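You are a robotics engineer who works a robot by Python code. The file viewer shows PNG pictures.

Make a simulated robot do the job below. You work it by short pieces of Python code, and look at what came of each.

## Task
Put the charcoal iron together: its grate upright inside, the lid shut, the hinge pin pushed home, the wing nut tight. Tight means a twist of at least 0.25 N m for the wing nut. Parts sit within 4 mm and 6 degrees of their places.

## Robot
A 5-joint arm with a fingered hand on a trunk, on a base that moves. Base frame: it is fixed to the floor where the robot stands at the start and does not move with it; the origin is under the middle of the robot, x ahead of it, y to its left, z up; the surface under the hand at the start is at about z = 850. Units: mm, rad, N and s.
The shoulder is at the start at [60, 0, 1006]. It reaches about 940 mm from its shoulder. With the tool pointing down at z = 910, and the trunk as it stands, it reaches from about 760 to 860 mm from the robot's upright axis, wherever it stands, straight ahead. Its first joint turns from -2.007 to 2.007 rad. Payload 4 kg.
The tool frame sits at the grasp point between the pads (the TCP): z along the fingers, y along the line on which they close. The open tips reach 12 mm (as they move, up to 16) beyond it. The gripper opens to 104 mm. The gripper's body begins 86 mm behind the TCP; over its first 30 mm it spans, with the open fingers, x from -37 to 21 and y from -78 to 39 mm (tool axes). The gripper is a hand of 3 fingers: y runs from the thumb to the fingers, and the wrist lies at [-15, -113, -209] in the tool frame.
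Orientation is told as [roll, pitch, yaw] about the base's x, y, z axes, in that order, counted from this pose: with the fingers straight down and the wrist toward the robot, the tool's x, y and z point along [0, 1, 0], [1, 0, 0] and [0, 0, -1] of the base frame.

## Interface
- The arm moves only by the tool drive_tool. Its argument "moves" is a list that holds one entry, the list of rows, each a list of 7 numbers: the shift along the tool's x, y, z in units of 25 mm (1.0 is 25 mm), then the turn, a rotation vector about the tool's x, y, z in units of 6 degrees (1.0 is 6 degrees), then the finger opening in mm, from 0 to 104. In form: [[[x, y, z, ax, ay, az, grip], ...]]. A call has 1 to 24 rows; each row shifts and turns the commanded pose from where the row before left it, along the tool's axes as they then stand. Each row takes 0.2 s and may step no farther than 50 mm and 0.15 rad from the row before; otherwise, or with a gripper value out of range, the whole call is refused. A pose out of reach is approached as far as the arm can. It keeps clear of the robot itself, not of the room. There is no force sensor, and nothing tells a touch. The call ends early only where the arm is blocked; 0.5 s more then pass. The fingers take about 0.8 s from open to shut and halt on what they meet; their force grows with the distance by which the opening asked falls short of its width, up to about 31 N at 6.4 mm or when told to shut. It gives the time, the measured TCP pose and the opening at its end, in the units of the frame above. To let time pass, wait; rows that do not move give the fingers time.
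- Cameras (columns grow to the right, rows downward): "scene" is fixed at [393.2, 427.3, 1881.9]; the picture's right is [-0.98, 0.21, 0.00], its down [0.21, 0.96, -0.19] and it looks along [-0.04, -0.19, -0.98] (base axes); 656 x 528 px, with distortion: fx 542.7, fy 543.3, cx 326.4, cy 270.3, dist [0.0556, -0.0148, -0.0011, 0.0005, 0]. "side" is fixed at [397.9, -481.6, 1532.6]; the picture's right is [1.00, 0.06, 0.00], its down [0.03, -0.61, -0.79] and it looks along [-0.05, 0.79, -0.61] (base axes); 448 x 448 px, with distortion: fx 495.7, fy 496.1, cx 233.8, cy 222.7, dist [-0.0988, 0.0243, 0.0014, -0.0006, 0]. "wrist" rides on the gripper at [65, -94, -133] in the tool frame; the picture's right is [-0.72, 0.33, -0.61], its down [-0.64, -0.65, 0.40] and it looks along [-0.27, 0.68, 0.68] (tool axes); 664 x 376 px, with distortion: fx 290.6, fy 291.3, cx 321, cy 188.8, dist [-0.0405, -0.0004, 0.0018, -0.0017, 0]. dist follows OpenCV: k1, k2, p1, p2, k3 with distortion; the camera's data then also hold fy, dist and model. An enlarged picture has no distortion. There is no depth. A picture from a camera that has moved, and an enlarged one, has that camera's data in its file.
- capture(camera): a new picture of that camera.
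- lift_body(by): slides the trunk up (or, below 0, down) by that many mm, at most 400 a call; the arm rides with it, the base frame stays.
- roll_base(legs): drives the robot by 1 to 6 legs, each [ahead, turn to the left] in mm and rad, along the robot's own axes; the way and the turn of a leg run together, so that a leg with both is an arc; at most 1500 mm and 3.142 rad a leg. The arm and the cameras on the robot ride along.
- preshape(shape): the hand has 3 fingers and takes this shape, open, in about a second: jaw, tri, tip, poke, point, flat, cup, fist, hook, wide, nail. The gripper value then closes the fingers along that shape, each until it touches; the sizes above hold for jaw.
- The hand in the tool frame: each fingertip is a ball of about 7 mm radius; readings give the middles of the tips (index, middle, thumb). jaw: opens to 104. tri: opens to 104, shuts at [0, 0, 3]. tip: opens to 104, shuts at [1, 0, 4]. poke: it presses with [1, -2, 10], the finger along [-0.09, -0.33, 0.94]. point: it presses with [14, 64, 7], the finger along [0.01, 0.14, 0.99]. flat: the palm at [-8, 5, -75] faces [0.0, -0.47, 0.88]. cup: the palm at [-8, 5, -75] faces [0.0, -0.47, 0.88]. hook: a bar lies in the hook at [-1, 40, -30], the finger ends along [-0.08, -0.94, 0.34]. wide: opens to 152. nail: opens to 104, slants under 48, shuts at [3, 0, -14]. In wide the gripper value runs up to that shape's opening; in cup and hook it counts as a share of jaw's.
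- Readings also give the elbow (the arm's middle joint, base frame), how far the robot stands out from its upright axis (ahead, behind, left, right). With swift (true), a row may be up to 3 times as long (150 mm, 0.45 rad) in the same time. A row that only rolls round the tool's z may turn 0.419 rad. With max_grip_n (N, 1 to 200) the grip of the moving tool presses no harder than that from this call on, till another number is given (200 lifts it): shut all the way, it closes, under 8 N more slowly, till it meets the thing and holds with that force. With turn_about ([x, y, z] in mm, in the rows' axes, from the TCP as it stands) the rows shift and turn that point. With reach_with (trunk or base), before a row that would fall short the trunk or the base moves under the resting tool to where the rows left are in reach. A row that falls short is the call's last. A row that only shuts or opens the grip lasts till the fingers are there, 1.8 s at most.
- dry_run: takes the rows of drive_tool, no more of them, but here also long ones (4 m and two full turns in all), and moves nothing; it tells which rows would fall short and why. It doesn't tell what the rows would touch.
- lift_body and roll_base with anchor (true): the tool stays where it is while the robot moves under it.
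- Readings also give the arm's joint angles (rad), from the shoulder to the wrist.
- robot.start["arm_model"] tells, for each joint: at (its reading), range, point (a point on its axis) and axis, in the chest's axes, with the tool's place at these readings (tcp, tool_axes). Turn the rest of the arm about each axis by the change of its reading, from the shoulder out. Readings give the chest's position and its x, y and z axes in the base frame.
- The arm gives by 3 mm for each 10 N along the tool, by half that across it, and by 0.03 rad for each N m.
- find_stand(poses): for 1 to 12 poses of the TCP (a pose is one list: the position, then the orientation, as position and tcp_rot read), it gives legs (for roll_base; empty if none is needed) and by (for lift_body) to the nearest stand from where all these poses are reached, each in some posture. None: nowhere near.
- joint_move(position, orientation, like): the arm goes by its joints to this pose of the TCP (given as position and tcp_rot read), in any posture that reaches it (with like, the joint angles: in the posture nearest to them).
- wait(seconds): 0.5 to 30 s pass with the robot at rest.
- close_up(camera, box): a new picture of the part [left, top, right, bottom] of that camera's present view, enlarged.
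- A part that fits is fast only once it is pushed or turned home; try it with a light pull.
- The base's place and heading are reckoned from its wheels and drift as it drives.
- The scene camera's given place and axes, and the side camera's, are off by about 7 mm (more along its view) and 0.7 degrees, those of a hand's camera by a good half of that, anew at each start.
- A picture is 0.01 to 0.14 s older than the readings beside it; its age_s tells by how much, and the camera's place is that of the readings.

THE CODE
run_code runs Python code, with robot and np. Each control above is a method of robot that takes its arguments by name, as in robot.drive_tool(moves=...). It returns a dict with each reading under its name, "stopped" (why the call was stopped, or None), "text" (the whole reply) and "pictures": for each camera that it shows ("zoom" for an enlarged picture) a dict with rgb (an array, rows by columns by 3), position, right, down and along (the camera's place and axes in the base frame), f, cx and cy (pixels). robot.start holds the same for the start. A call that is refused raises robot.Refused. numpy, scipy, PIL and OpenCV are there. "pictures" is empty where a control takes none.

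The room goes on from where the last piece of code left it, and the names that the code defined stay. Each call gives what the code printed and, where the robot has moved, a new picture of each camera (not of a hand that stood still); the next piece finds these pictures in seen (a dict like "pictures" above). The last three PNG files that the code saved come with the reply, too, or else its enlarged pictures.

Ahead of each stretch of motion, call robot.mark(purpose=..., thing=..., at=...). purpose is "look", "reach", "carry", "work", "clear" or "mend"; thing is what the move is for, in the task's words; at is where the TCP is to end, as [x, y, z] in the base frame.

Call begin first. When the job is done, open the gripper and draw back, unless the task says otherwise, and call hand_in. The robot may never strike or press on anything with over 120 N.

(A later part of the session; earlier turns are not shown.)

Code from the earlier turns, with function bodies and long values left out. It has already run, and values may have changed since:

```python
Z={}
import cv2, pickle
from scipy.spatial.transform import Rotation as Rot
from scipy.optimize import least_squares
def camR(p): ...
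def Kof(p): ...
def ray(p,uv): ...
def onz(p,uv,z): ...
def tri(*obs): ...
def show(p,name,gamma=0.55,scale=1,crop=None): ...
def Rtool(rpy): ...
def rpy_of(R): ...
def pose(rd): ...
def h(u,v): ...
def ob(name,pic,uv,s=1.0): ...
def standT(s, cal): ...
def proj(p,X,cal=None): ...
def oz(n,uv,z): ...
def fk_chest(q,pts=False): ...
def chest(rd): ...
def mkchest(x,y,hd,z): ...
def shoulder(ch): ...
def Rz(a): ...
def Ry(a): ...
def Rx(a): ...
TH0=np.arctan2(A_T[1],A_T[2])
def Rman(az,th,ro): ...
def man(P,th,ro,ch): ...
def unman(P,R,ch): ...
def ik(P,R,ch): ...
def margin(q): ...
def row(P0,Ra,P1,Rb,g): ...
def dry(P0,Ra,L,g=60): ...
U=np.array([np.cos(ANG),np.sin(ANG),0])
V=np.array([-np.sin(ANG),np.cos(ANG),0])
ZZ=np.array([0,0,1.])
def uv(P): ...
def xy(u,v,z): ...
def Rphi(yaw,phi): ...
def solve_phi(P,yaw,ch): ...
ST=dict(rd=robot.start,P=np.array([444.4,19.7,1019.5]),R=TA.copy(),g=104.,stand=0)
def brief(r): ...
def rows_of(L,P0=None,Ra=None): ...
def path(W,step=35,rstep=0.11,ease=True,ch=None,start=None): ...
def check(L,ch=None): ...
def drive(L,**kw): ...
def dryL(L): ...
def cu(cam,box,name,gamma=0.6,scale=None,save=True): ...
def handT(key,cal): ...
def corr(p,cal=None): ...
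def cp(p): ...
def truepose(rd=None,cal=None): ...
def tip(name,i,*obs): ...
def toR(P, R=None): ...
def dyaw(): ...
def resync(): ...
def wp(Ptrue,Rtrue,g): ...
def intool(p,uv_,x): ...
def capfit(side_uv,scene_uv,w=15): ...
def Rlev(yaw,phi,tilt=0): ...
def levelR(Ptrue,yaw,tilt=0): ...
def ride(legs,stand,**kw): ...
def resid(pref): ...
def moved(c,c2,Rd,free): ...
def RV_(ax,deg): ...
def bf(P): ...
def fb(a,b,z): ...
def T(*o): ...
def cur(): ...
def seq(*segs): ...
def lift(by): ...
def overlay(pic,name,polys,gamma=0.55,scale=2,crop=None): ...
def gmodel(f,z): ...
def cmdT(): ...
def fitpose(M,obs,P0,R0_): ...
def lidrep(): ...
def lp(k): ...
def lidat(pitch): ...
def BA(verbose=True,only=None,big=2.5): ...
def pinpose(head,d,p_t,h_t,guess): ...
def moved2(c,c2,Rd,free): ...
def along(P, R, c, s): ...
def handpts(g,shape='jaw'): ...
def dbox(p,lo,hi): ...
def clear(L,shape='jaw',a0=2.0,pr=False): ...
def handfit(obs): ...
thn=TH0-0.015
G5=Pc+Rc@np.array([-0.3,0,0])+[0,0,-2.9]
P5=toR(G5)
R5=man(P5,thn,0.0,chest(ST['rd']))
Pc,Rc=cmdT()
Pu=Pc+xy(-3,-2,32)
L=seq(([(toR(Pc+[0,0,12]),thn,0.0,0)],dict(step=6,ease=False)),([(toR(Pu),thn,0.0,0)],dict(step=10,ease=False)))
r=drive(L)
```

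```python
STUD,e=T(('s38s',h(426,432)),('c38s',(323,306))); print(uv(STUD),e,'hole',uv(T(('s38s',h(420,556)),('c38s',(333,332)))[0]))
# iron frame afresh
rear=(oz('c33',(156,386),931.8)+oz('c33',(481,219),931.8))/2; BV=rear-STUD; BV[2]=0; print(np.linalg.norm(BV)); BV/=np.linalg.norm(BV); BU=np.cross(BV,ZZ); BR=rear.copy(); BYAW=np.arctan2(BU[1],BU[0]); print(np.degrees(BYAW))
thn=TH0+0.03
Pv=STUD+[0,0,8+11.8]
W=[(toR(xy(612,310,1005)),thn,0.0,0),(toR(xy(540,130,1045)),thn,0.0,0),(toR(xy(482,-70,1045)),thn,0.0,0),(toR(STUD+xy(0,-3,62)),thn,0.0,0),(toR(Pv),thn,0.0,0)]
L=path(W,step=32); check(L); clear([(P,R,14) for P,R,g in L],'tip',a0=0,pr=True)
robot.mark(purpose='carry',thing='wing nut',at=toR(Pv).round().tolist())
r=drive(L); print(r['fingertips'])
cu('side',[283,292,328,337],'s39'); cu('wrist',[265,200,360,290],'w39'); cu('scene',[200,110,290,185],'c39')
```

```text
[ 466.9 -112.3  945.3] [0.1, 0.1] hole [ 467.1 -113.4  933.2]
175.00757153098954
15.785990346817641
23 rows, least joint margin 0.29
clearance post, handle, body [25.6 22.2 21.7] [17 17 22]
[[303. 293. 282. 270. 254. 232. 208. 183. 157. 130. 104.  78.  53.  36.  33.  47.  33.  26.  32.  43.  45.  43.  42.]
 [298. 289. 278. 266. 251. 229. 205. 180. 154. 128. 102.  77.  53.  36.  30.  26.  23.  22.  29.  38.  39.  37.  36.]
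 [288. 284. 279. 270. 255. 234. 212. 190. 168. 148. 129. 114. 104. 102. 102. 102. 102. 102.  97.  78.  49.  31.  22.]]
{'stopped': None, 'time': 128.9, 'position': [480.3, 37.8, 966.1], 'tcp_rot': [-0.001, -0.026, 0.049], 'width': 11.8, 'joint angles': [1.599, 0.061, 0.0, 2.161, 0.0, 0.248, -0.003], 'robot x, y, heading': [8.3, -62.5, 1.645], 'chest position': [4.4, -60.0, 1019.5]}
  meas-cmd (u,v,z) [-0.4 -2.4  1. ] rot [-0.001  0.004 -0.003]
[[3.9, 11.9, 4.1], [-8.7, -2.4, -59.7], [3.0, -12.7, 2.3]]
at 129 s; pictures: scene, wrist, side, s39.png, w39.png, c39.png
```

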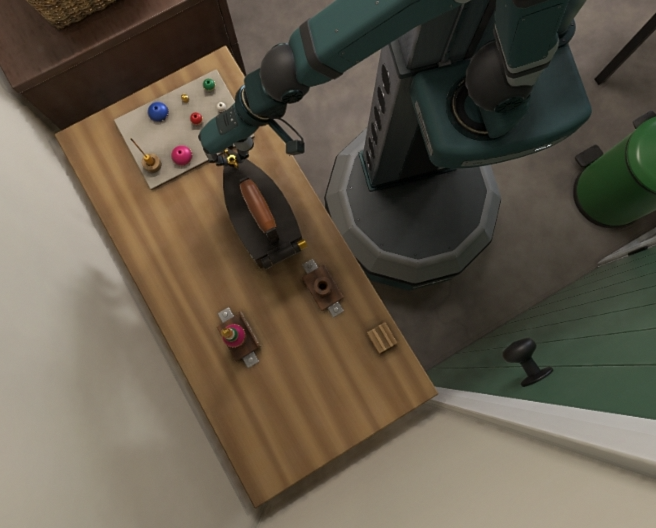

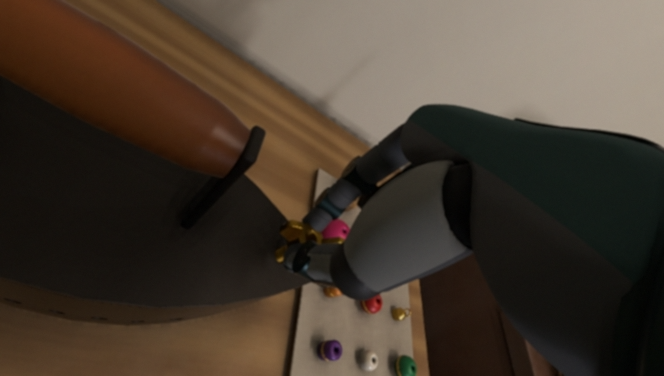

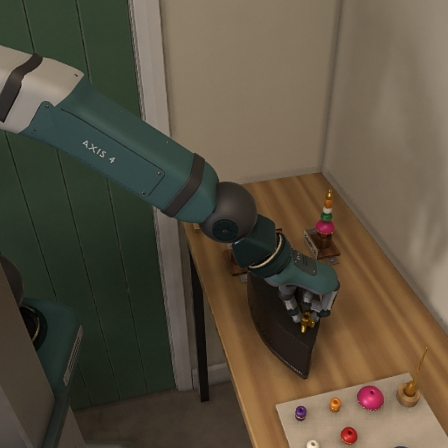

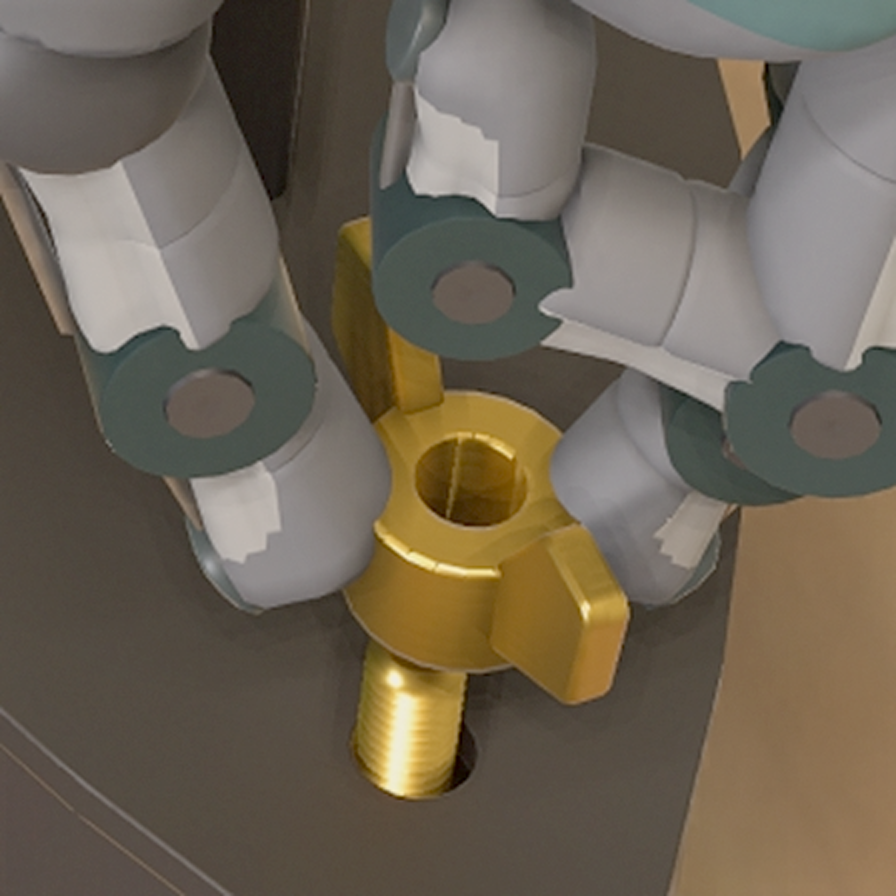

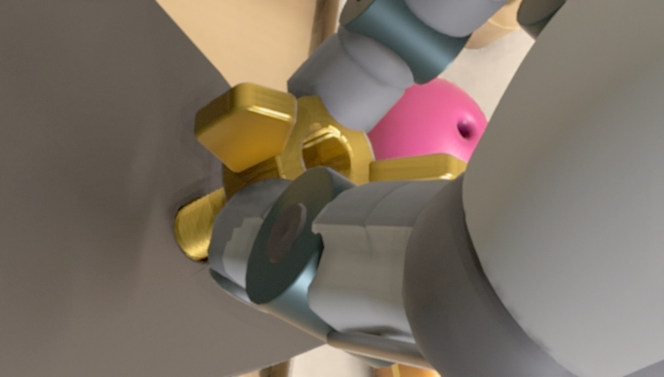

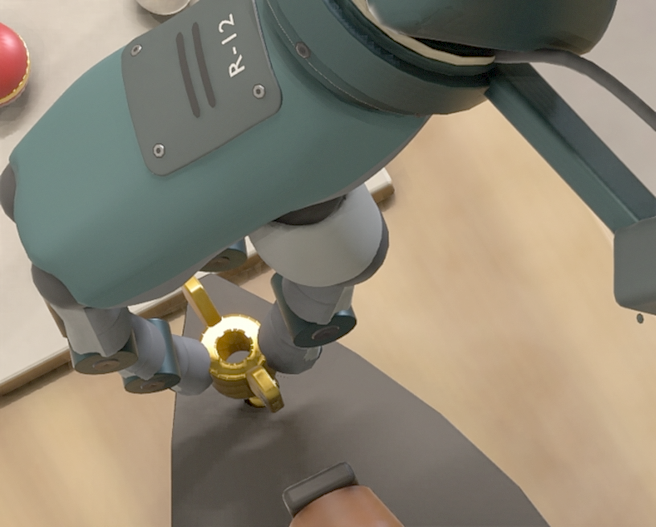

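```python
cu('scene',[215,143,250,175],'c39z',gamma=0.9)
```

```text
at 129 s; pictures: c39z.png
```

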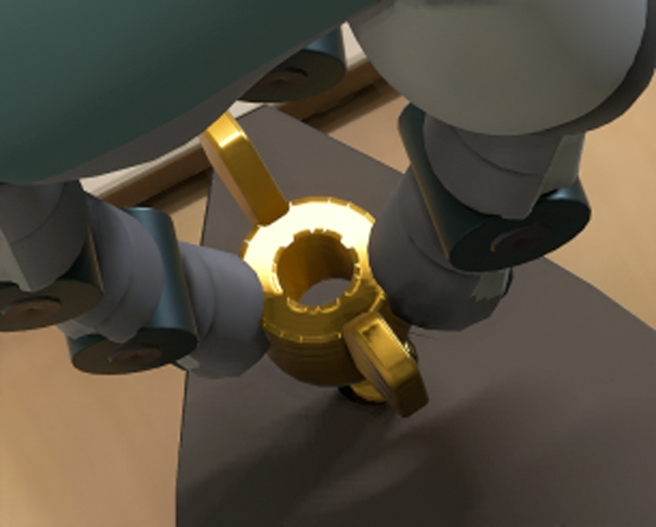

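```python
top,e1=T(('c39z',(317,269)),('s39',h(470.5,480))); wa,e2=T(('c39z',(224,130)),('s39',h(597,583))); print(uv(top-STUD),e1,uv(wa-STUD),e2)
def circ(c,R,r,z,n=40): a=np.linspace(0,2*np.pi,n); return (c+(R@np.c_[r*np.cos(a),r*np.sin(a),0*a+z].T).T)
def nutfit(top0,yaw0,pts,arcs):
    def pose_(x): return top0+x[:3],Rot.from_rotvec([x[3]/100,x[4]/100,0]).as_matrix()@Rz(yaw0+x[5]/100)
    def f(x):
        c,R=pose_(x); r=[]
        for m,a,u_,s in pts: r+=list((proj(Z[a],c+R@np.array(m))[0]-u_)/s)
        for (rad,z),a,us,s in arcs:
            q=proj(Z[a],circ(c,R,rad,z,720))
            r+=[np.linalg.norm(q-np.array(u_),axis=1).min()/s for u_ in us]
        return np.array(r)
    s=least_squares(f,np.zeros(6),diff_step=1e-2,x_scale=1.0); print('res',f(s.x).round(1)); return pose_(s.x)
def nutmodel(c,R):
    P=[(circ(c,R,9.15,0),(255,0,0)),(circ(c,R,4.35,0),(255,0,0)),(circ(c,R,9.15,-12),(0,255,255)),(circ(c,R,4.35,-12),(0,255,255))]
    for sg in (1,-1): P.append(([c+R@np.array([sg*x,y,9]) for x,y in [(15,-2.2),(20.5,-2.2),(20.5,2.2),(15,2.2),(15,-2.2)]],(0,0,255)))
    return P
d=wa-top; yaw0=np.arctan2(d[1],d[0])
NC,NR=nutfit(top,yaw0,[((0,0,0),'c39z',(317,269),1),((0,0,0),'s39',h(470.5,480),1),((17.6,0,9),'c39z',(224,130),2),((17.6,0,9),'s39',h(597,583),2),((-17.6,0,9),'c39z',(377,338),2)],
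   [((9.15,-12),'s39',[h(480,671),h(400,656),h(360,620)],1),((9.15,-12),'c39z',[(325,387),(285,372)],1.5)])
def nutrep():
    ax=NR[:,2]; print('top',uv(NC-STUD),'bottom',uv(NC-12*ax-STUD),'axis tilt u,v deg',np.degrees([ax@U,ax@V]).round(1),'yaw',np.degrees(np.arctan2(NR[1,0],NR[0,0])).round(1))
nutrep()
overlay('s39','o1',nutmodel(NC,NR),gamma=0.7); overlay('c39z','o2',nutmodel(NC,NR),gamma=0.7,scale=1)
```

```text
[ 1.9 -0.7 19.1] [0.1, 0.1] [  4.5 -17.9  25.8] [0.7, 0.7]
res [-0.1  0.1 -0.6  0.2 -5.  -4.6 -1.3  3.   1.8  2.7  2.1  0.9  2.   2.   0.2]
top [ 1.9 -0.7 19.1] bottom [1.6 0.7 7.1] axis tilt u,v deg [ 1.3 -6.9] yaw -66.1
at 129 s; pictures: o1.png, o2.png
```

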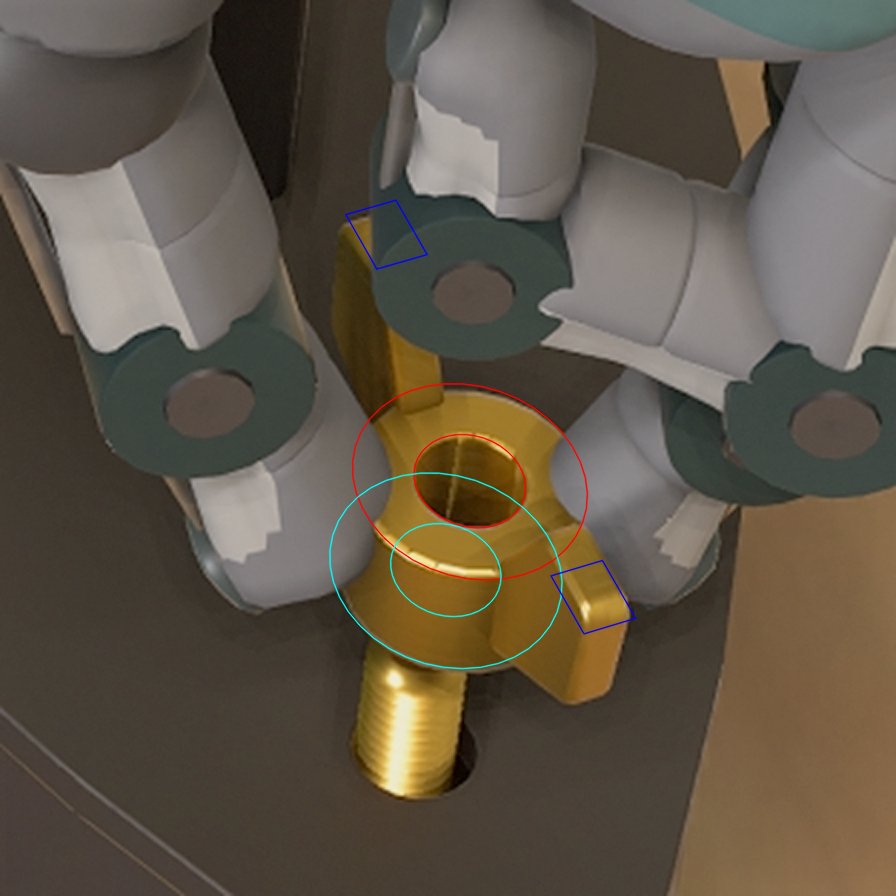

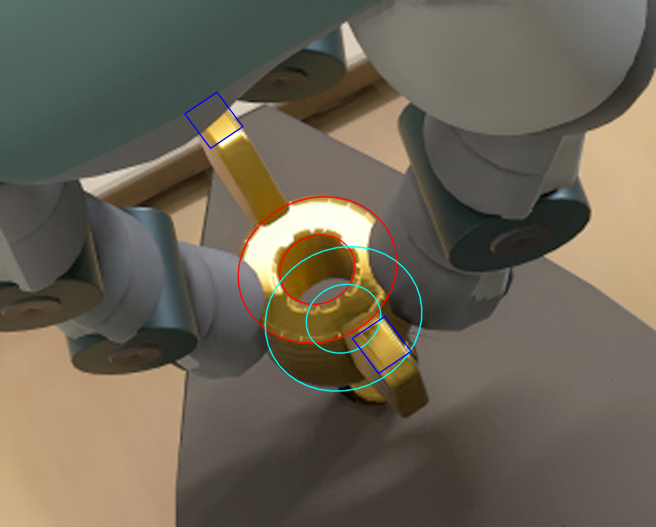

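```python
ax=NR[:,2]+0.015*U; ax/=np.linalg.norm(ax)
Rd=Rot.align_vectors([ZZ],[ax])[0].as_matrix()
bot=NC-12*NR[:,2]
Pa,Ra=moved(bot,STUD+[0,0,1.5],Rd,ZZ)
L=path([wp(Pa,Ra,0)],step=3,rstep=0.05); check(L); clear([(P,R,14) for P,R,g in L],'tip',a0=0)
robot.mark(purpose='carry',thing='wing nut',at=toR(Pa).round().tolist())
r=drive(L); print(r['fingertips'])
cu('side',[283,298,328,343],'s40'); cu('scene',[215,145,250,177],'c40z',gamma=0.9)
```

```text
slack deg 7.4
6 rows, least joint margin 0.33
clearance post, handle, body [37.9 35.6 15. ] [5 5 5]
{'stopped': None, 'time': 130.4, 'position': [478.1, 38.5, 957.1], 'tcp_rot': [-0.108, -0.098, 0.188], 'width': 11.8, 'joint angles': [1.583, 0.042, 0.0, 2.236, 0.0, 0.112, -0.159], 'robot x, y, heading': [8.3, -62.5, 1.645], 'chest position': [4.4, -60.0, 1019.4]}
  meas-cmd (u,v,z) [-0.1 -1.5 -2.3] rot [-0.002  0.    -0.   ]
[[3.9, 11.9, 4.1], [-8.7, -2.4, -59.7], [3.0, -12.7, 2.3]]
at 130 s; pictures: scene, wrist, side, s40.png, c40z.png
```

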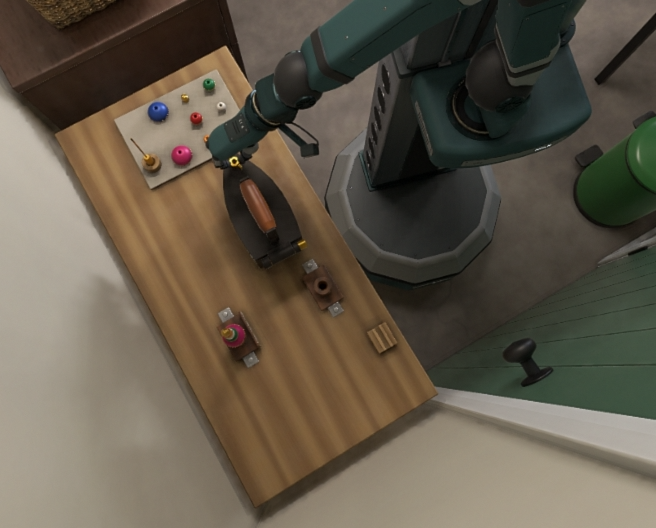

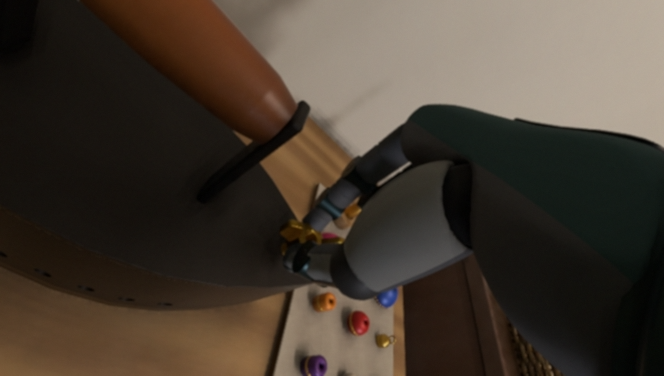

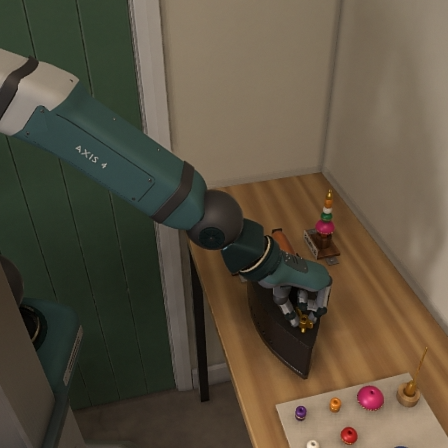

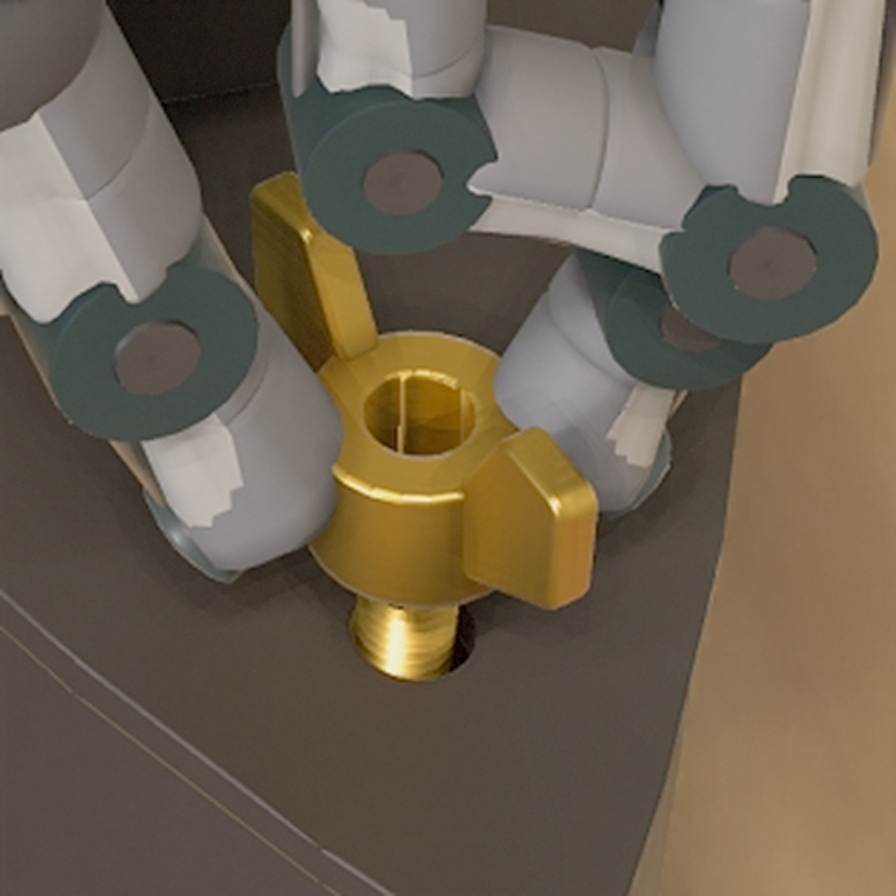

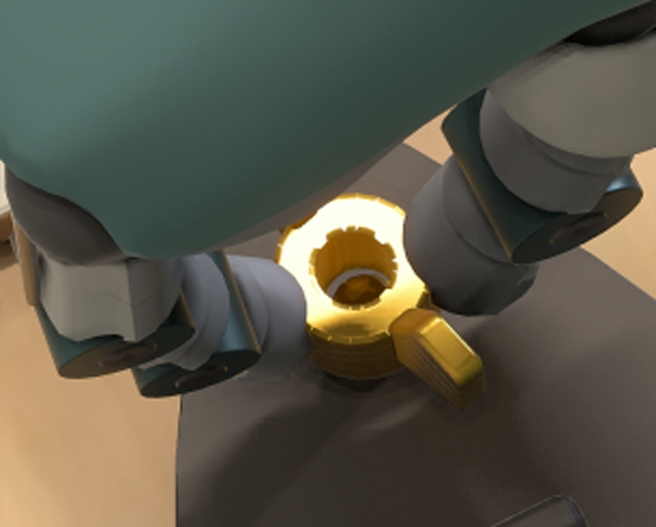

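```python
top,e1=T(('c40z',(355,266)),('s40',h(419,414))); print(uv(top-STUD),e1)
NC,NR=nutfit(top,yaw0+0.13,[((0,0,0),'c40z',(355,266),1),((0,0,0),'s40',h(419,414),1),((17.6,0,8.5),'s40',h(562,490),2),((-17.6,0,8.5),'c40z',(428,333),2),((-17.6,0,8.5),'s40',h(290,203),3)],
   [((8.9,-12),'s40',[h(415,606),h(340,580),h(480,597)],1),((8.9,-12),'c40z',[(355,381),(320,368)],1.5)])
nutrep()
overlay('c40z','o2',nutmodel(NC,NR)+[(circ(STUD,np.eye(3),3.7,-1.5),(0,255,0)),(circ(STUD,np.eye(3),2.8,0),(0,255,0))],gamma=0.7,scale=2,crop=(230,150,520,420))
```

```text
[-0.7  1.1 11.7] [0.1, 0.1]
res [-2.  -0.6  2.5  1.6  0.1  4.8  6.4  3.2  3.1 -1.9  0.7  0.5  2.6  0.7  1.7]
top [-0.5  0.9 11.5] bottom [-0.2  1.4 -0.5] axis tilt u,v deg [-1.1 -2.4] yaw -59.3
at 130 s; pictures: o2.png
```

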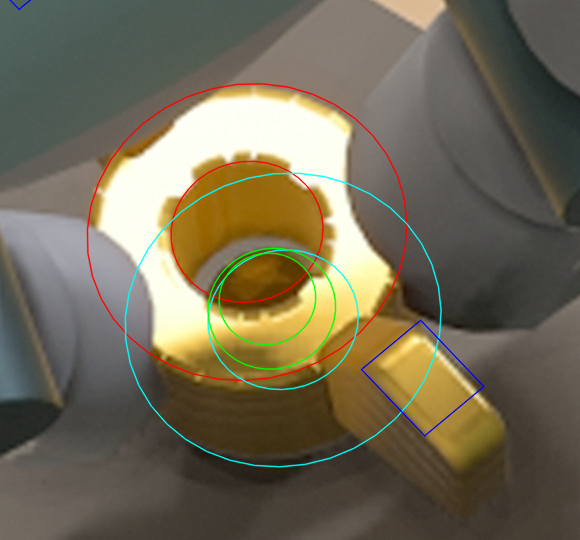

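```python
Pc,Rc=cmdT(); st=cur()
L=path([(toR(Pc+xy(0.2,-0.3,-5.5)),st[3],st[4],0)],step=1.5,ease=False)
robot.mark(purpose='carry',thing='wing nut',at=np.round(L[-1][0]).tolist())
r=drive(L); print(r['fingertips'])
cu('side',[283,298,328,343],'s41'); cu('scene',[215,145,250,177],'c41z',gamma=0.9)
```

```text
{'stopped': None, 'time': 131.5, 'position': [479.1, 40.2, 953.8], 'tcp_rot': [-0.108, -0.098, 0.188], 'width': 11.8, 'joint angles': [1.583, 0.054, 0.0, 2.238, 0.0, 0.101, -0.157], 'robot x, y, heading': [8.3, -62.5, 1.645], 'chest position': [4.5, -60.0, 1019.4]}
  meas-cmd (u,v,z) [ 1.1  0.1 -0.1] rot [-0.002  0.     0.   ]
[[3.9, 11.9, 4.1], [-8.7, -2.4, -59.7], [3.9, -13.8, 3.4]]
at 132 s; pictures: scene, wrist, side, s41.png, c41z.png
```

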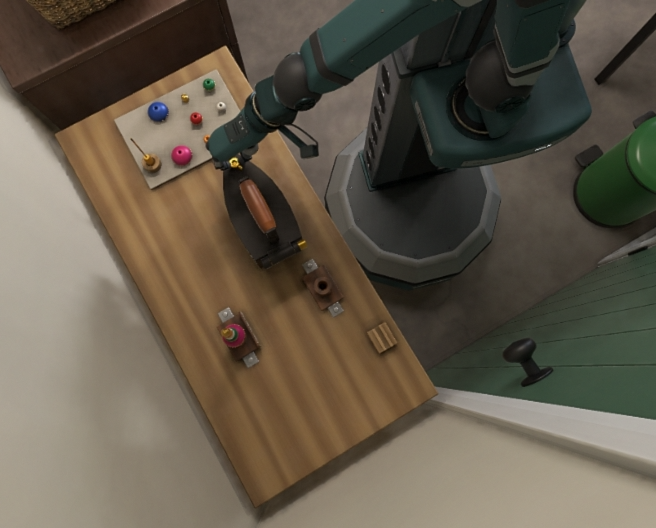

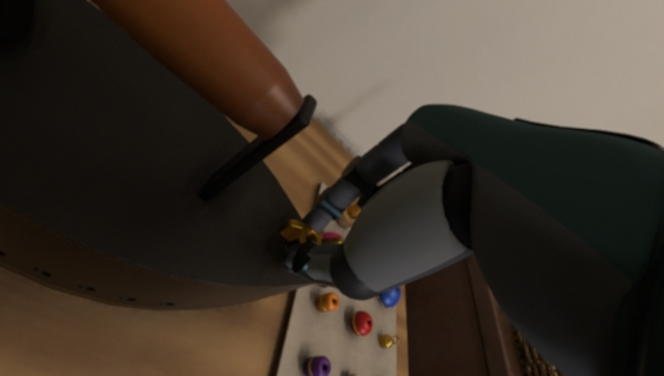

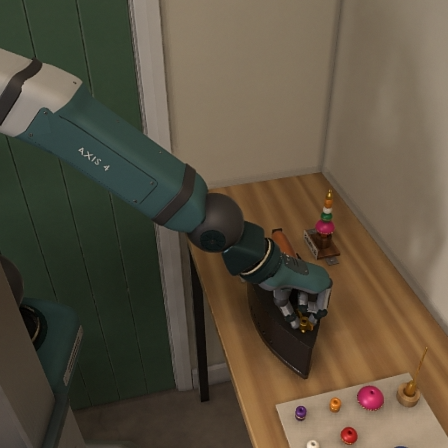

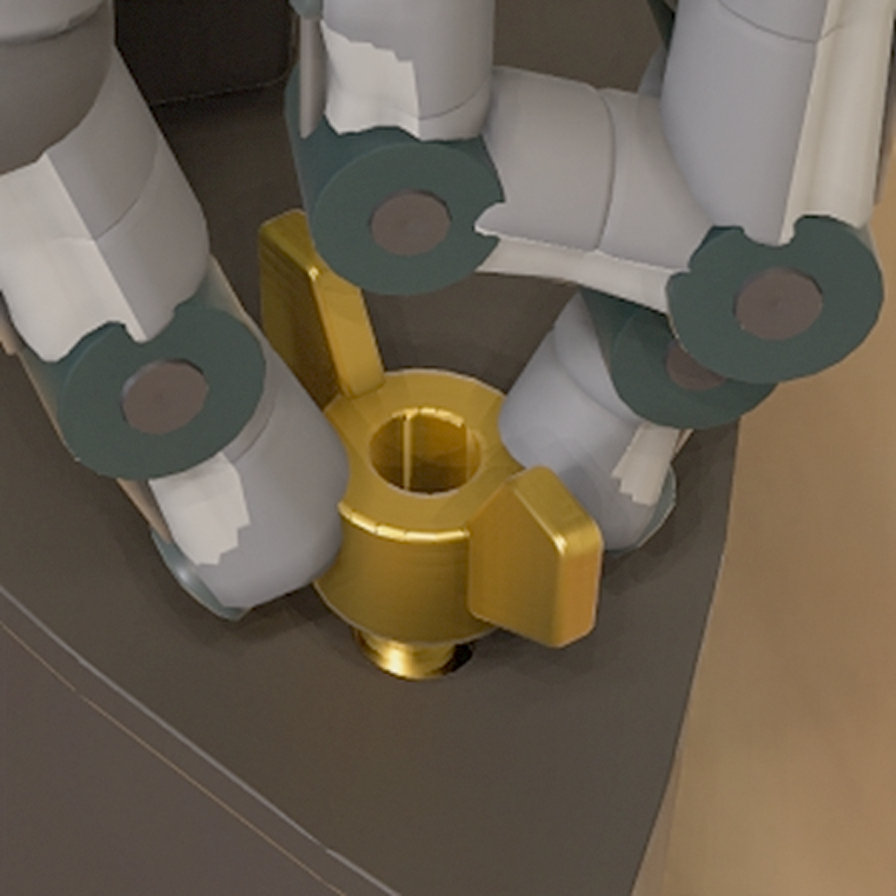

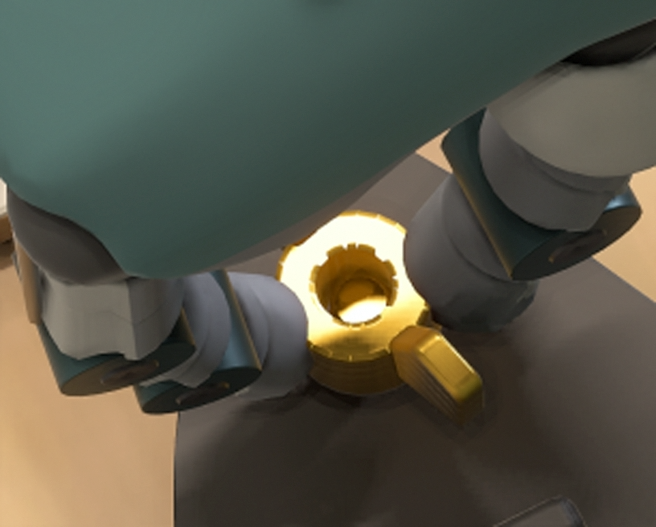

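```python
top,e1=T(('c41z',(356,285)),('s41',h(425,451))); print(uv(top-STUD),e1)
Pc,Rc=cmdT(); st=cur()
L=path([(toR(Pc+xy(-0.2,0,-3.5)),st[3],st[4],0)],step=1.2,ease=False)
r=drive(L); print(r['fingertips'])
cu('side',[283,298,328,343],'s42'); cu('scene',[215,145,250,177],'c42z',gamma=0.9)
```

```text
[0.2 1.2 7. ] [0.0, 0.0]
{'stopped': None, 'time': 132.5, 'position': [478.8, 38.6, 951.4], 'tcp_rot': [-0.108, -0.097, 0.187], 'width': 11.7, 'joint angles': [1.583, 0.059, 0.0, 2.239, 0.0, 0.094, -0.157], 'robot x, y, heading': [8.3, -62.5, 1.645], 'chest position': [4.2, -60.2, 1019.5]}
  meas-cmd (u,v,z) [ 0.6 -1.3  1. ] rot [-0.002  0.001 -0.001]
[[3.9, 11.9, 4.1], [-8.7, -2.4, -59.7], [3.3, -12.8, 2.9]]
at 133 s; pictures: scene, wrist, side, s42.png, c42z.png
```

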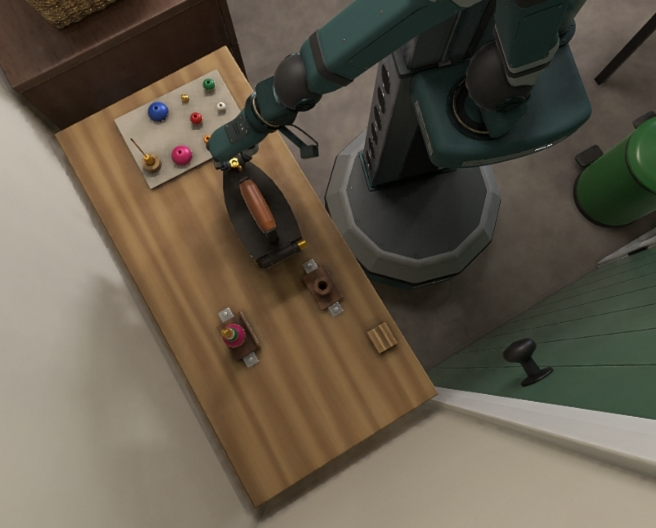

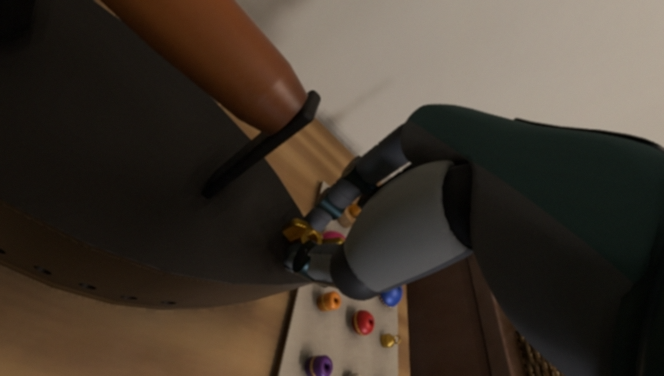

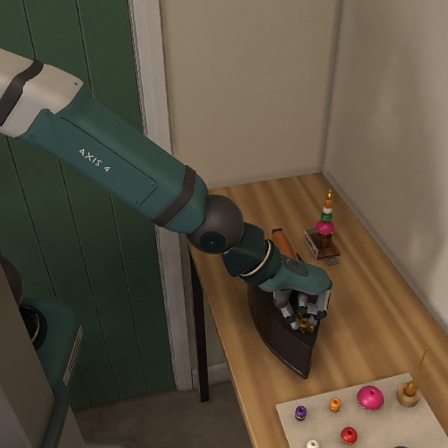

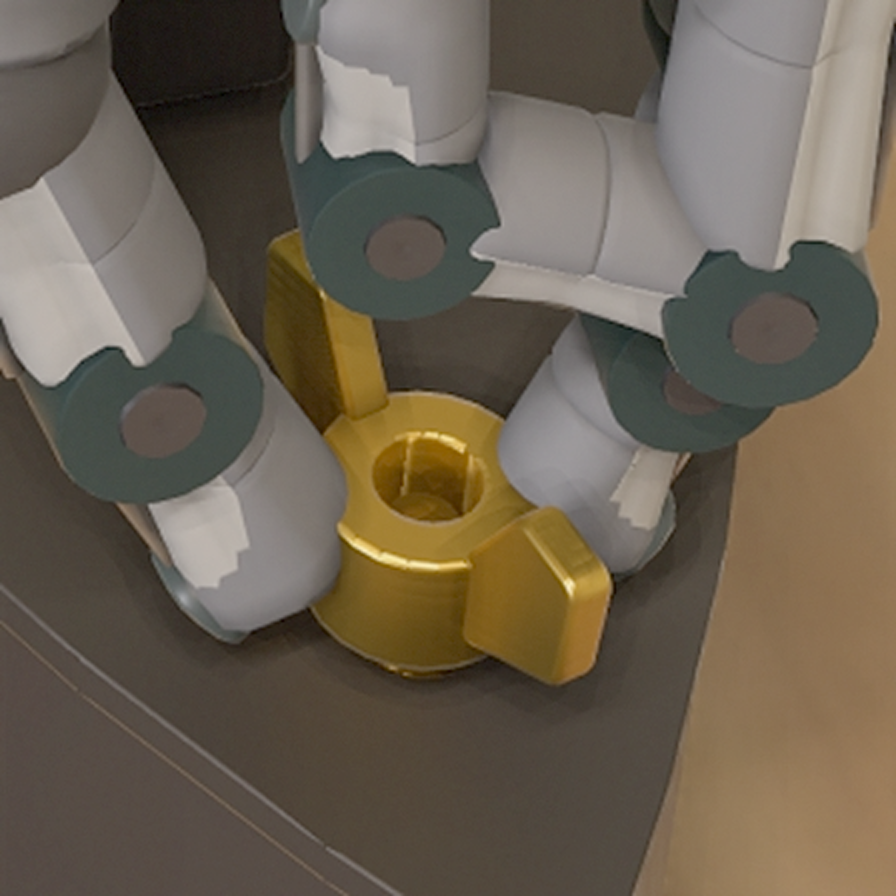

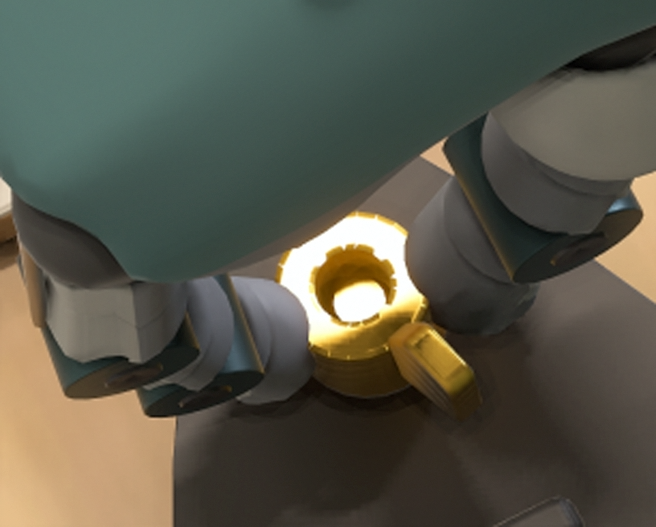

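```python
top,e1=T(('c42z',(355,285)),('s42',h(427,476))); print(uv(top-STUD),e1)
Pc,Rc=cmdT(); st=cur()
def thumb_t(g): return np.array([0.5,-(g/2+7.2),3.0])
def thumbpose(Pth,g,th=TH0,ro=0.0):
    ch=chest(ST['rd']); Pr=toR(Pth); P=Pr.copy()
    for _ in range(5): R=man(P,th,ro,ch); P=Pr-R@thumb_t(g)
    return P,man(P,th,ro,ch),float(g)
def onring(az,r,z): return np.array([STUD[0]+r*np.cos(np.radians(az)),STUD[1]+r*np.sin(np.radians(az)),z])
L=[(ST['P'],ST['R'],26.)]
for g,az,rr,z,th,ro in [(38,188,20,948.8,st[3]-0.025,st[4]*0.7),(52,184,19.5,949.8,st[3]-0.05,st[4]*0.35),(66,178,19,950.5,TH0,0)]:
    L.append(thumbpose(onring(az,rr,z),g,th,ro))
L.append(L[-1]); check(L); clear(L,'tip',a0=0); print([np.round(x,2).tolist() for x in rows_of(L)])
robot.mark(purpose='reach',thing='wing nut',at=np.round(L[-1][0]).tolist())
r=drive(L); print(r['fingertips'])
cu('side',[283,303,328,348],'s43'); cu('scene',[215,145,255,180],'c43z',gamma=0.9)
```

```text
[0.2 0.3 5.1] [0.0, 0.0]
5 rows, least joint margin 0.32
clearance post, handle, body [34.8 32.7  5.4] [0 0 0]
[[0.0, 0.0, 0.0, 0.0, 0.0, 0.0, 26.0], [-0.05, 0.33, -0.1, 0.24, 0.29, 0.37, 38.0], [-0.01, 0.3, -0.01, 0.24, 0.32, 0.43, 52.0], [0.0, 0.31, 0.06, 0.53, 0.32, 0.43, 66.0], [0.0, 0.0, 0.0, 0.0, 0.0, 0.0, 66.0]]
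{'stopped': None, 'time': 134.5, 'position': [498.6, 40.9, 954.8], 'tcp_rot': [0.0, 0.001, 0.05], 'width': 63.9, 'joint angles': [1.593, 0.141, 0.0, 2.086, 0.0, 0.271, 0.002], 'robot x, y, heading': [8.3, -62.5, 1.645], 'chest position': [4.2, -60.0, 1019.4]}
  meas-cmd (u,v,z) [-2.8 -0.3  1.3] rot [-0.     0.001 -0.004]
[[-0.5, 39.8, 3.7], [-7.8, -3.4, -48.5], [0.0, -40.7, 2.9]]
at 134 s; pictures: scene, wrist, side, s43.png, c43z.png
```

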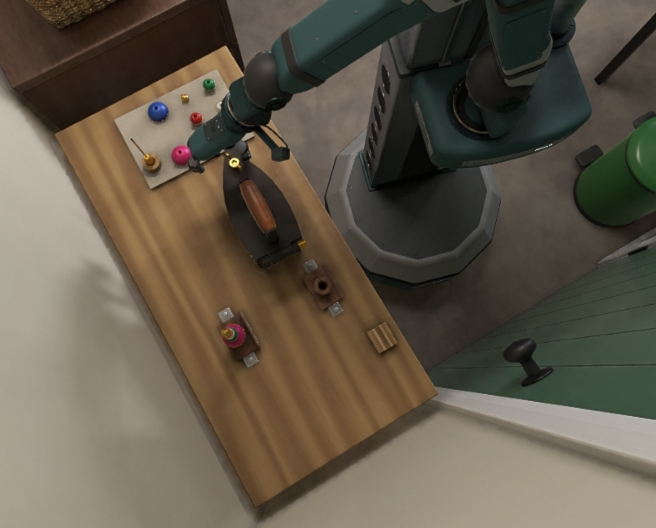

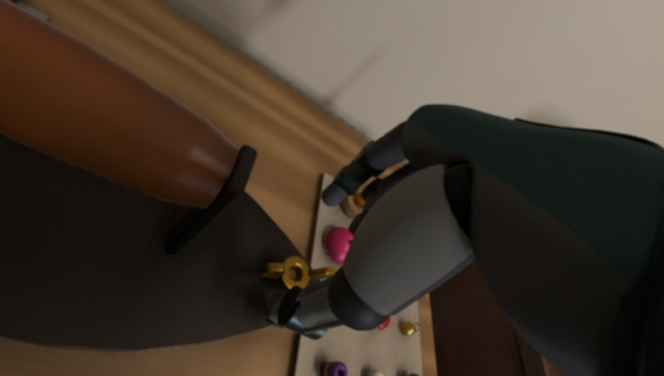

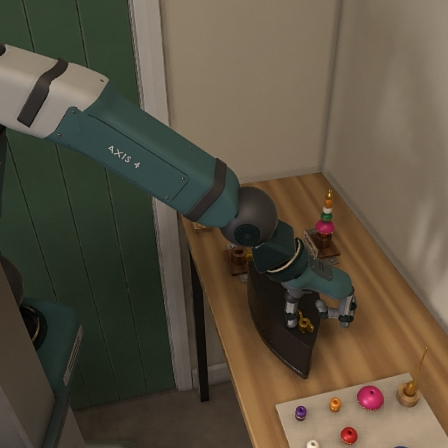

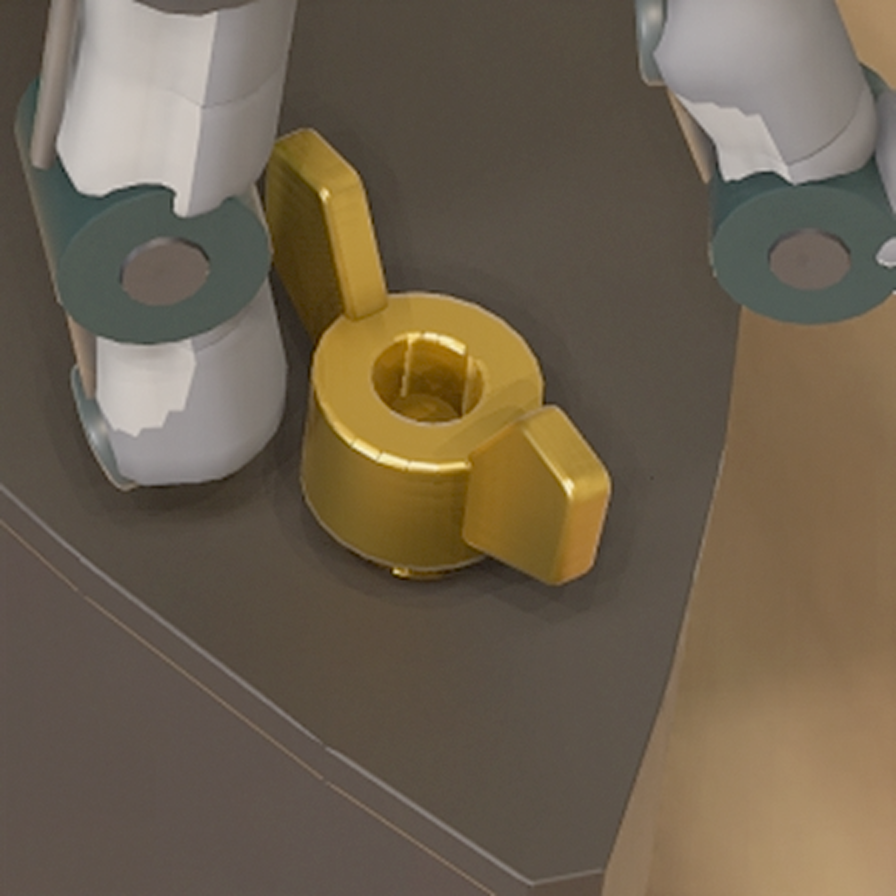

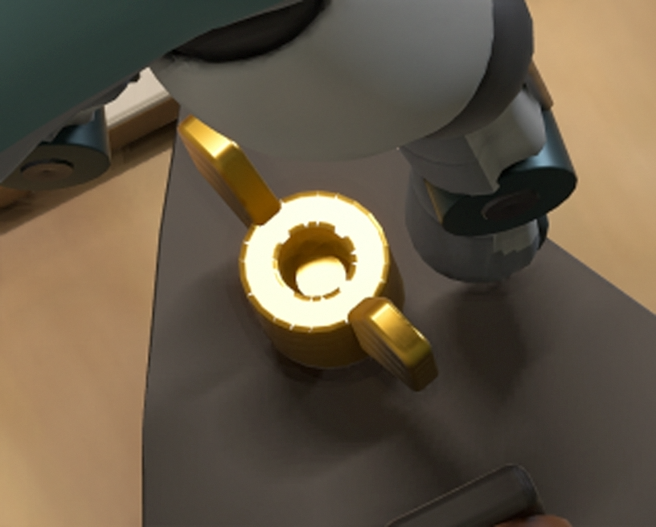

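```python
top,e1=T(('c43z',(316,260)),('s43',h(427,377))); wa,e2=T(('c43z',(203,137)),('s43',h(575,455))); wb,e3=T(('c43z',(385,322)),('s43',h(316,162)))
print(uv(top-STUD),e1,uv(wa-STUD),e2,uv(wb-STUD),e3,np.degrees(np.arctan2(*(wa-wb)[[1,0]])))
tt,e=T(('s43',h(195,397)),('c43z',(472,215))); print('thumb',tt-onring(178,19,950.5),e,uv(tt-STUD))
```

```text
[0.1 0.2 5.3] [0.0, 0.0] [  5.3 -16.5  13.7] [0.0, 0.0] [-3.9 15.5 14.7] [0.7, 0.7] -57.34239771845258
thumb [ 0.321 -2.648 -1.019] [0.5, 0.5] [-18.5   3.4   4.2]
at 134 s; pictures: none, as the robot has not moved
```

```python
TOFF=np.array([-0.2,2.0,0.5]); AZ=178.; ZT=950.5
def stir(az1,z1,dstep=15,r=19.3):
    global AZ,ZT
    n=int(np.ceil((AZ-az1)/dstep)); L=[thumbpose(onring(AZ+(az1-AZ)*k/n,r,ZT+(z1-ZT)*k/n)+TOFF,66) for k in range(1,n+1)]
    check(L); clear(L,'tip',a0=0); robot.mark(purpose='work',thing='wing nut',at=np.round(L[-1][0]).tolist())
    rr=drive(L); AZ,ZT=az1,z1; print(rr['fingertips']); return rr
r=stir(-15,949.7)
cu('side',[283,303,328,348],'s44'); cu('scene',[215,145,255,180],'c44z',gamma=0.9)
```

```text
13 rows, least joint margin 0.35
clearance post, handle, body [20.1 13.4 10.2] [ 4  4 12]
{'stopped': None, 'time': 137.5, 'position': [539.8, 38.6, 953.7], 'tcp_rot': [0.0, 0.006, 0.04], 'width': 62.6, 'joint angles': [1.604, 0.244, 0.0, 1.951, 0.0, 0.305, 0.0], 'robot x, y, heading': [8.3, -62.5, 1.645], 'chest position': [4.5, -59.7, 1019.4]}
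  meas-cmd (u,v,z) [ 0.9 -0.8  0.5] rot [-0.     0.006 -0.005]
[[-0.5, 39.8, 3.7], [-7.8, -3.4, -48.5], [-1.3, -38.2, 3.0]]
at 138 s; pictures: scene, wrist, side, s44.png, c44z.png
```

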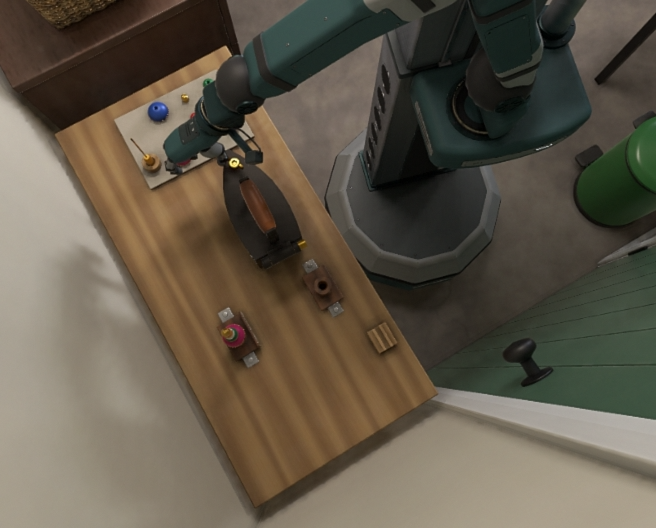

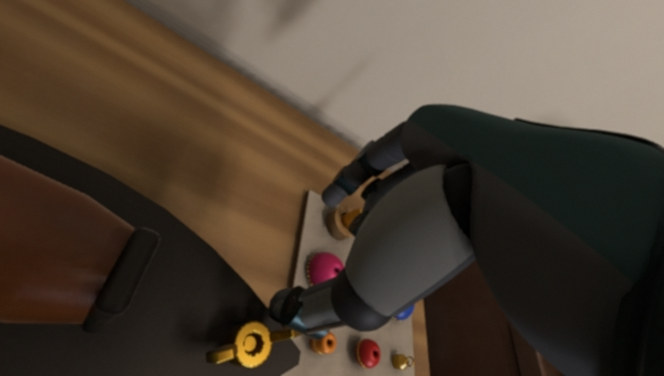

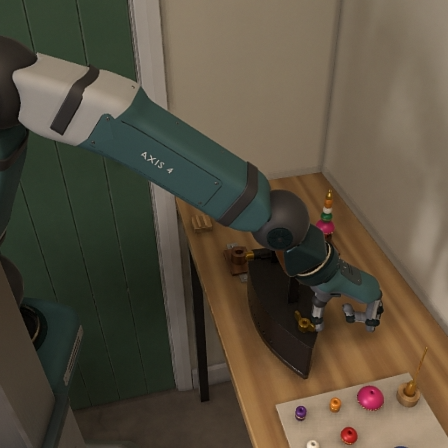

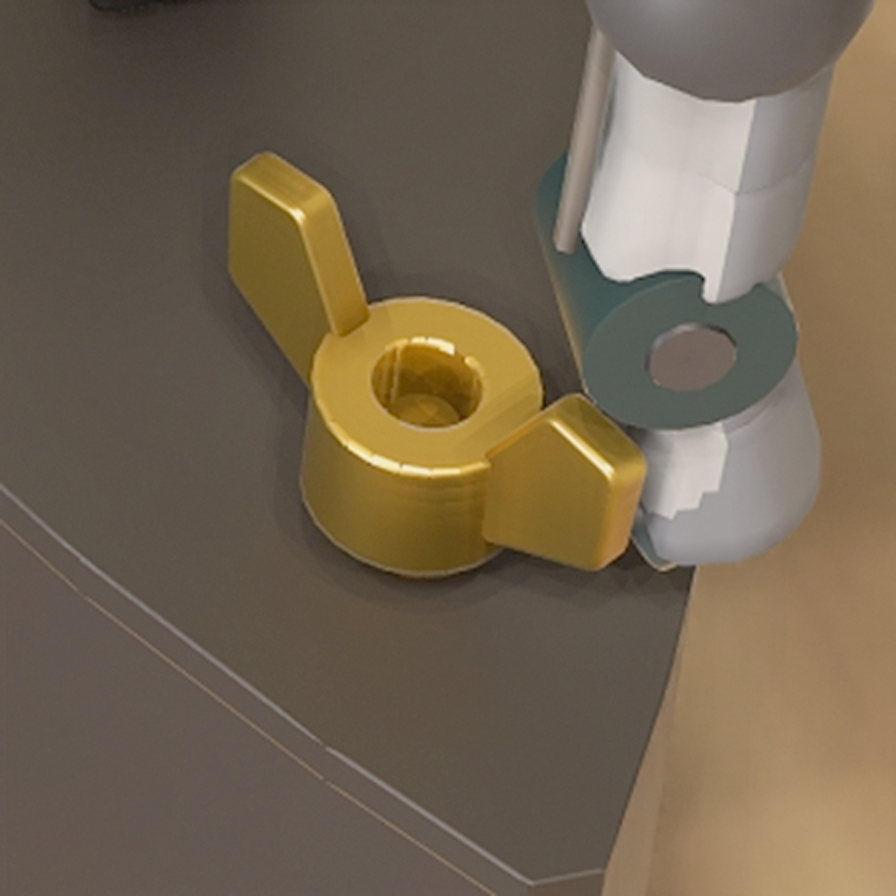

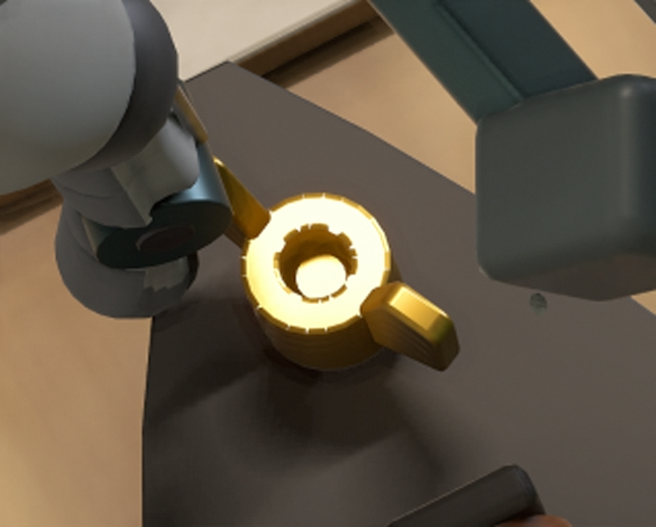

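```python
def ell(pic,pts,sc=2):
    q=np.array([h(*p_) if sc==2 else p_ for p_ in pts],np.float32); return q
def edge_y(pic,x,y0,y1):
    g=Z[pic]['rgb'].astype(float); yel=(g[...,0]-g[...,2]); col=yel[y0:y1,x-2:x+3].mean(1); d=np.diff(cv2.GaussianBlur(col[:,None],(1,5),0.8).ravel()); i=np.argmax(np.abs(d[1:-1]))+1
    a,b,c=np.abs(d[i-1:i+2]); return y0+i+0.5+0.5*(a-c)/(a-2*b+c)
for pic in ('s43','s44'): print(pic,'hub top rear edge',edge_y(pic,213,138,156),'bottom front-left edge',edge_y(pic,178,265,292))
pz=(proj(Z['s44'],STUD+[0,0,4])-proj(Z['s44'],STUD+[0,0,5]))[0]; print('px per mm down',pz)
top,e1=T(('c44z',(316.5,262)),('s44',h(427,383))); wa,e3=T(('c44z',(420,308)),('s44',h(281,185))); print(uv(top-STUD),uv(wa-STUD),e3,np.degrees(np.arctan2(*(wa-top)[[1,0]])))
print('lid top at nose',uv(T(('c44z',(228,61)),('s44',h(530,882)))[0]),uv(T(('c38s',(243,118)),('s43',h(530,882)))[0]),uv(T(('c38s',(204,137)),('s43',h(604,871)))[0]))
for zz in (932,933,934,935,936,937,938):
    q=proj(Z['s44'],circ(STUD*[1,1,0],np.eye(3),9.0,zz,360)); print(zz,(q[:,1].max()*2+.5).round(1),end='; ')
```

```text
s43 hub top rear edge 146.87827509235098 bottom front-left edge 275.3969559912898
s44 hub top rear edge 149.31496670438358 bottom front-left edge 278.2463701035042
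px per mm down [-0.583  4.217]
[0.2 0.1 4.6] [-7.6 15.1 13.4] [0.1, 0.1] 134.34660624121003
lid top at nose [ 464.3 -147.9  933.3] [ 464.  -148.   933.6] [ 470.1 -148.2  933.3]
932 622.8; 933 614.6; 934 606.3; 935 598.1; 936 589.9; 937 581.6; 938 573.3;
at 138 s; pictures: none, as the robot has not moved
```

```python
TOFF=np.array([-0.7,1.6,0.5])
r=stir(-15-380,948.4,dstep=16,r=19.4)
r=stir(-15-720,947.2,dstep=16,r=19.4)
cu('side',[283,303,328,348],'s45'); cu('scene',[215,145,255,180],'c45z',gamma=0.9)
print('hub top rear edge',edge_y('s45',213,146,170),'bottom front-left edge',edge_y('s45',178,275,300))
```

```text
24 rows, least joint margin 0.32
clearance post, handle, body [19.9 13.4  8.9] [14 15 23]
{'stopped': None, 'time': 143.0, 'position': [536.1, 31.4, 949.4], 'tcp_rot': [0.0, 0.0, 0.027], 'width': 62.4, 'joint angles': [1.616, 0.237, 0.0, 1.972, 0.0, 0.288, 0.0], 'robot x, y, heading': [8.3, -62.5, 1.645], 'chest position': [4.6, -59.7, 1019.5]}
  meas-cmd (u,v,z) [ 0.2 -0.6 -2.5] rot [-0.    -0.    -0.004]
[[-0.5, 39.8, 3.7], [-7.8, -3.4, -48.5], [5.5, -36.6, 3.6]]
22 rows, least joint margin 0.32
clearance post, handle, body [19.7 13.2  7.7] [13 14 21]
{'stopped': None, 'time': 148.2, 'position': [538.2, 36.4, 946.8], 'tcp_rot': [0.001, 0.004, 0.041], 'width': 63.2, 'joint angles': [1.606, 0.251, 0.0, 1.962, 0.0, 0.286, 0.0], 'robot x, y, heading': [8.3, -62.5, 1.645], 'chest position': [4.4, -59.7, 1019.5]}
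  meas-cmd (u,v,z) [-0.8 -2.1 -3.9] rot [ 0.001  0.004 -0.002]
[[-0.5, 39.8, 3.7], [-7.8, -3.4, -48.5], [4.1, -37.9, 2.3]]
hub top rear edge 160.0484240322009 bottom front-left edge 289.1468008110258
at 149 s; pictures: scene, wrist, side, s45.png, c45z.png
```

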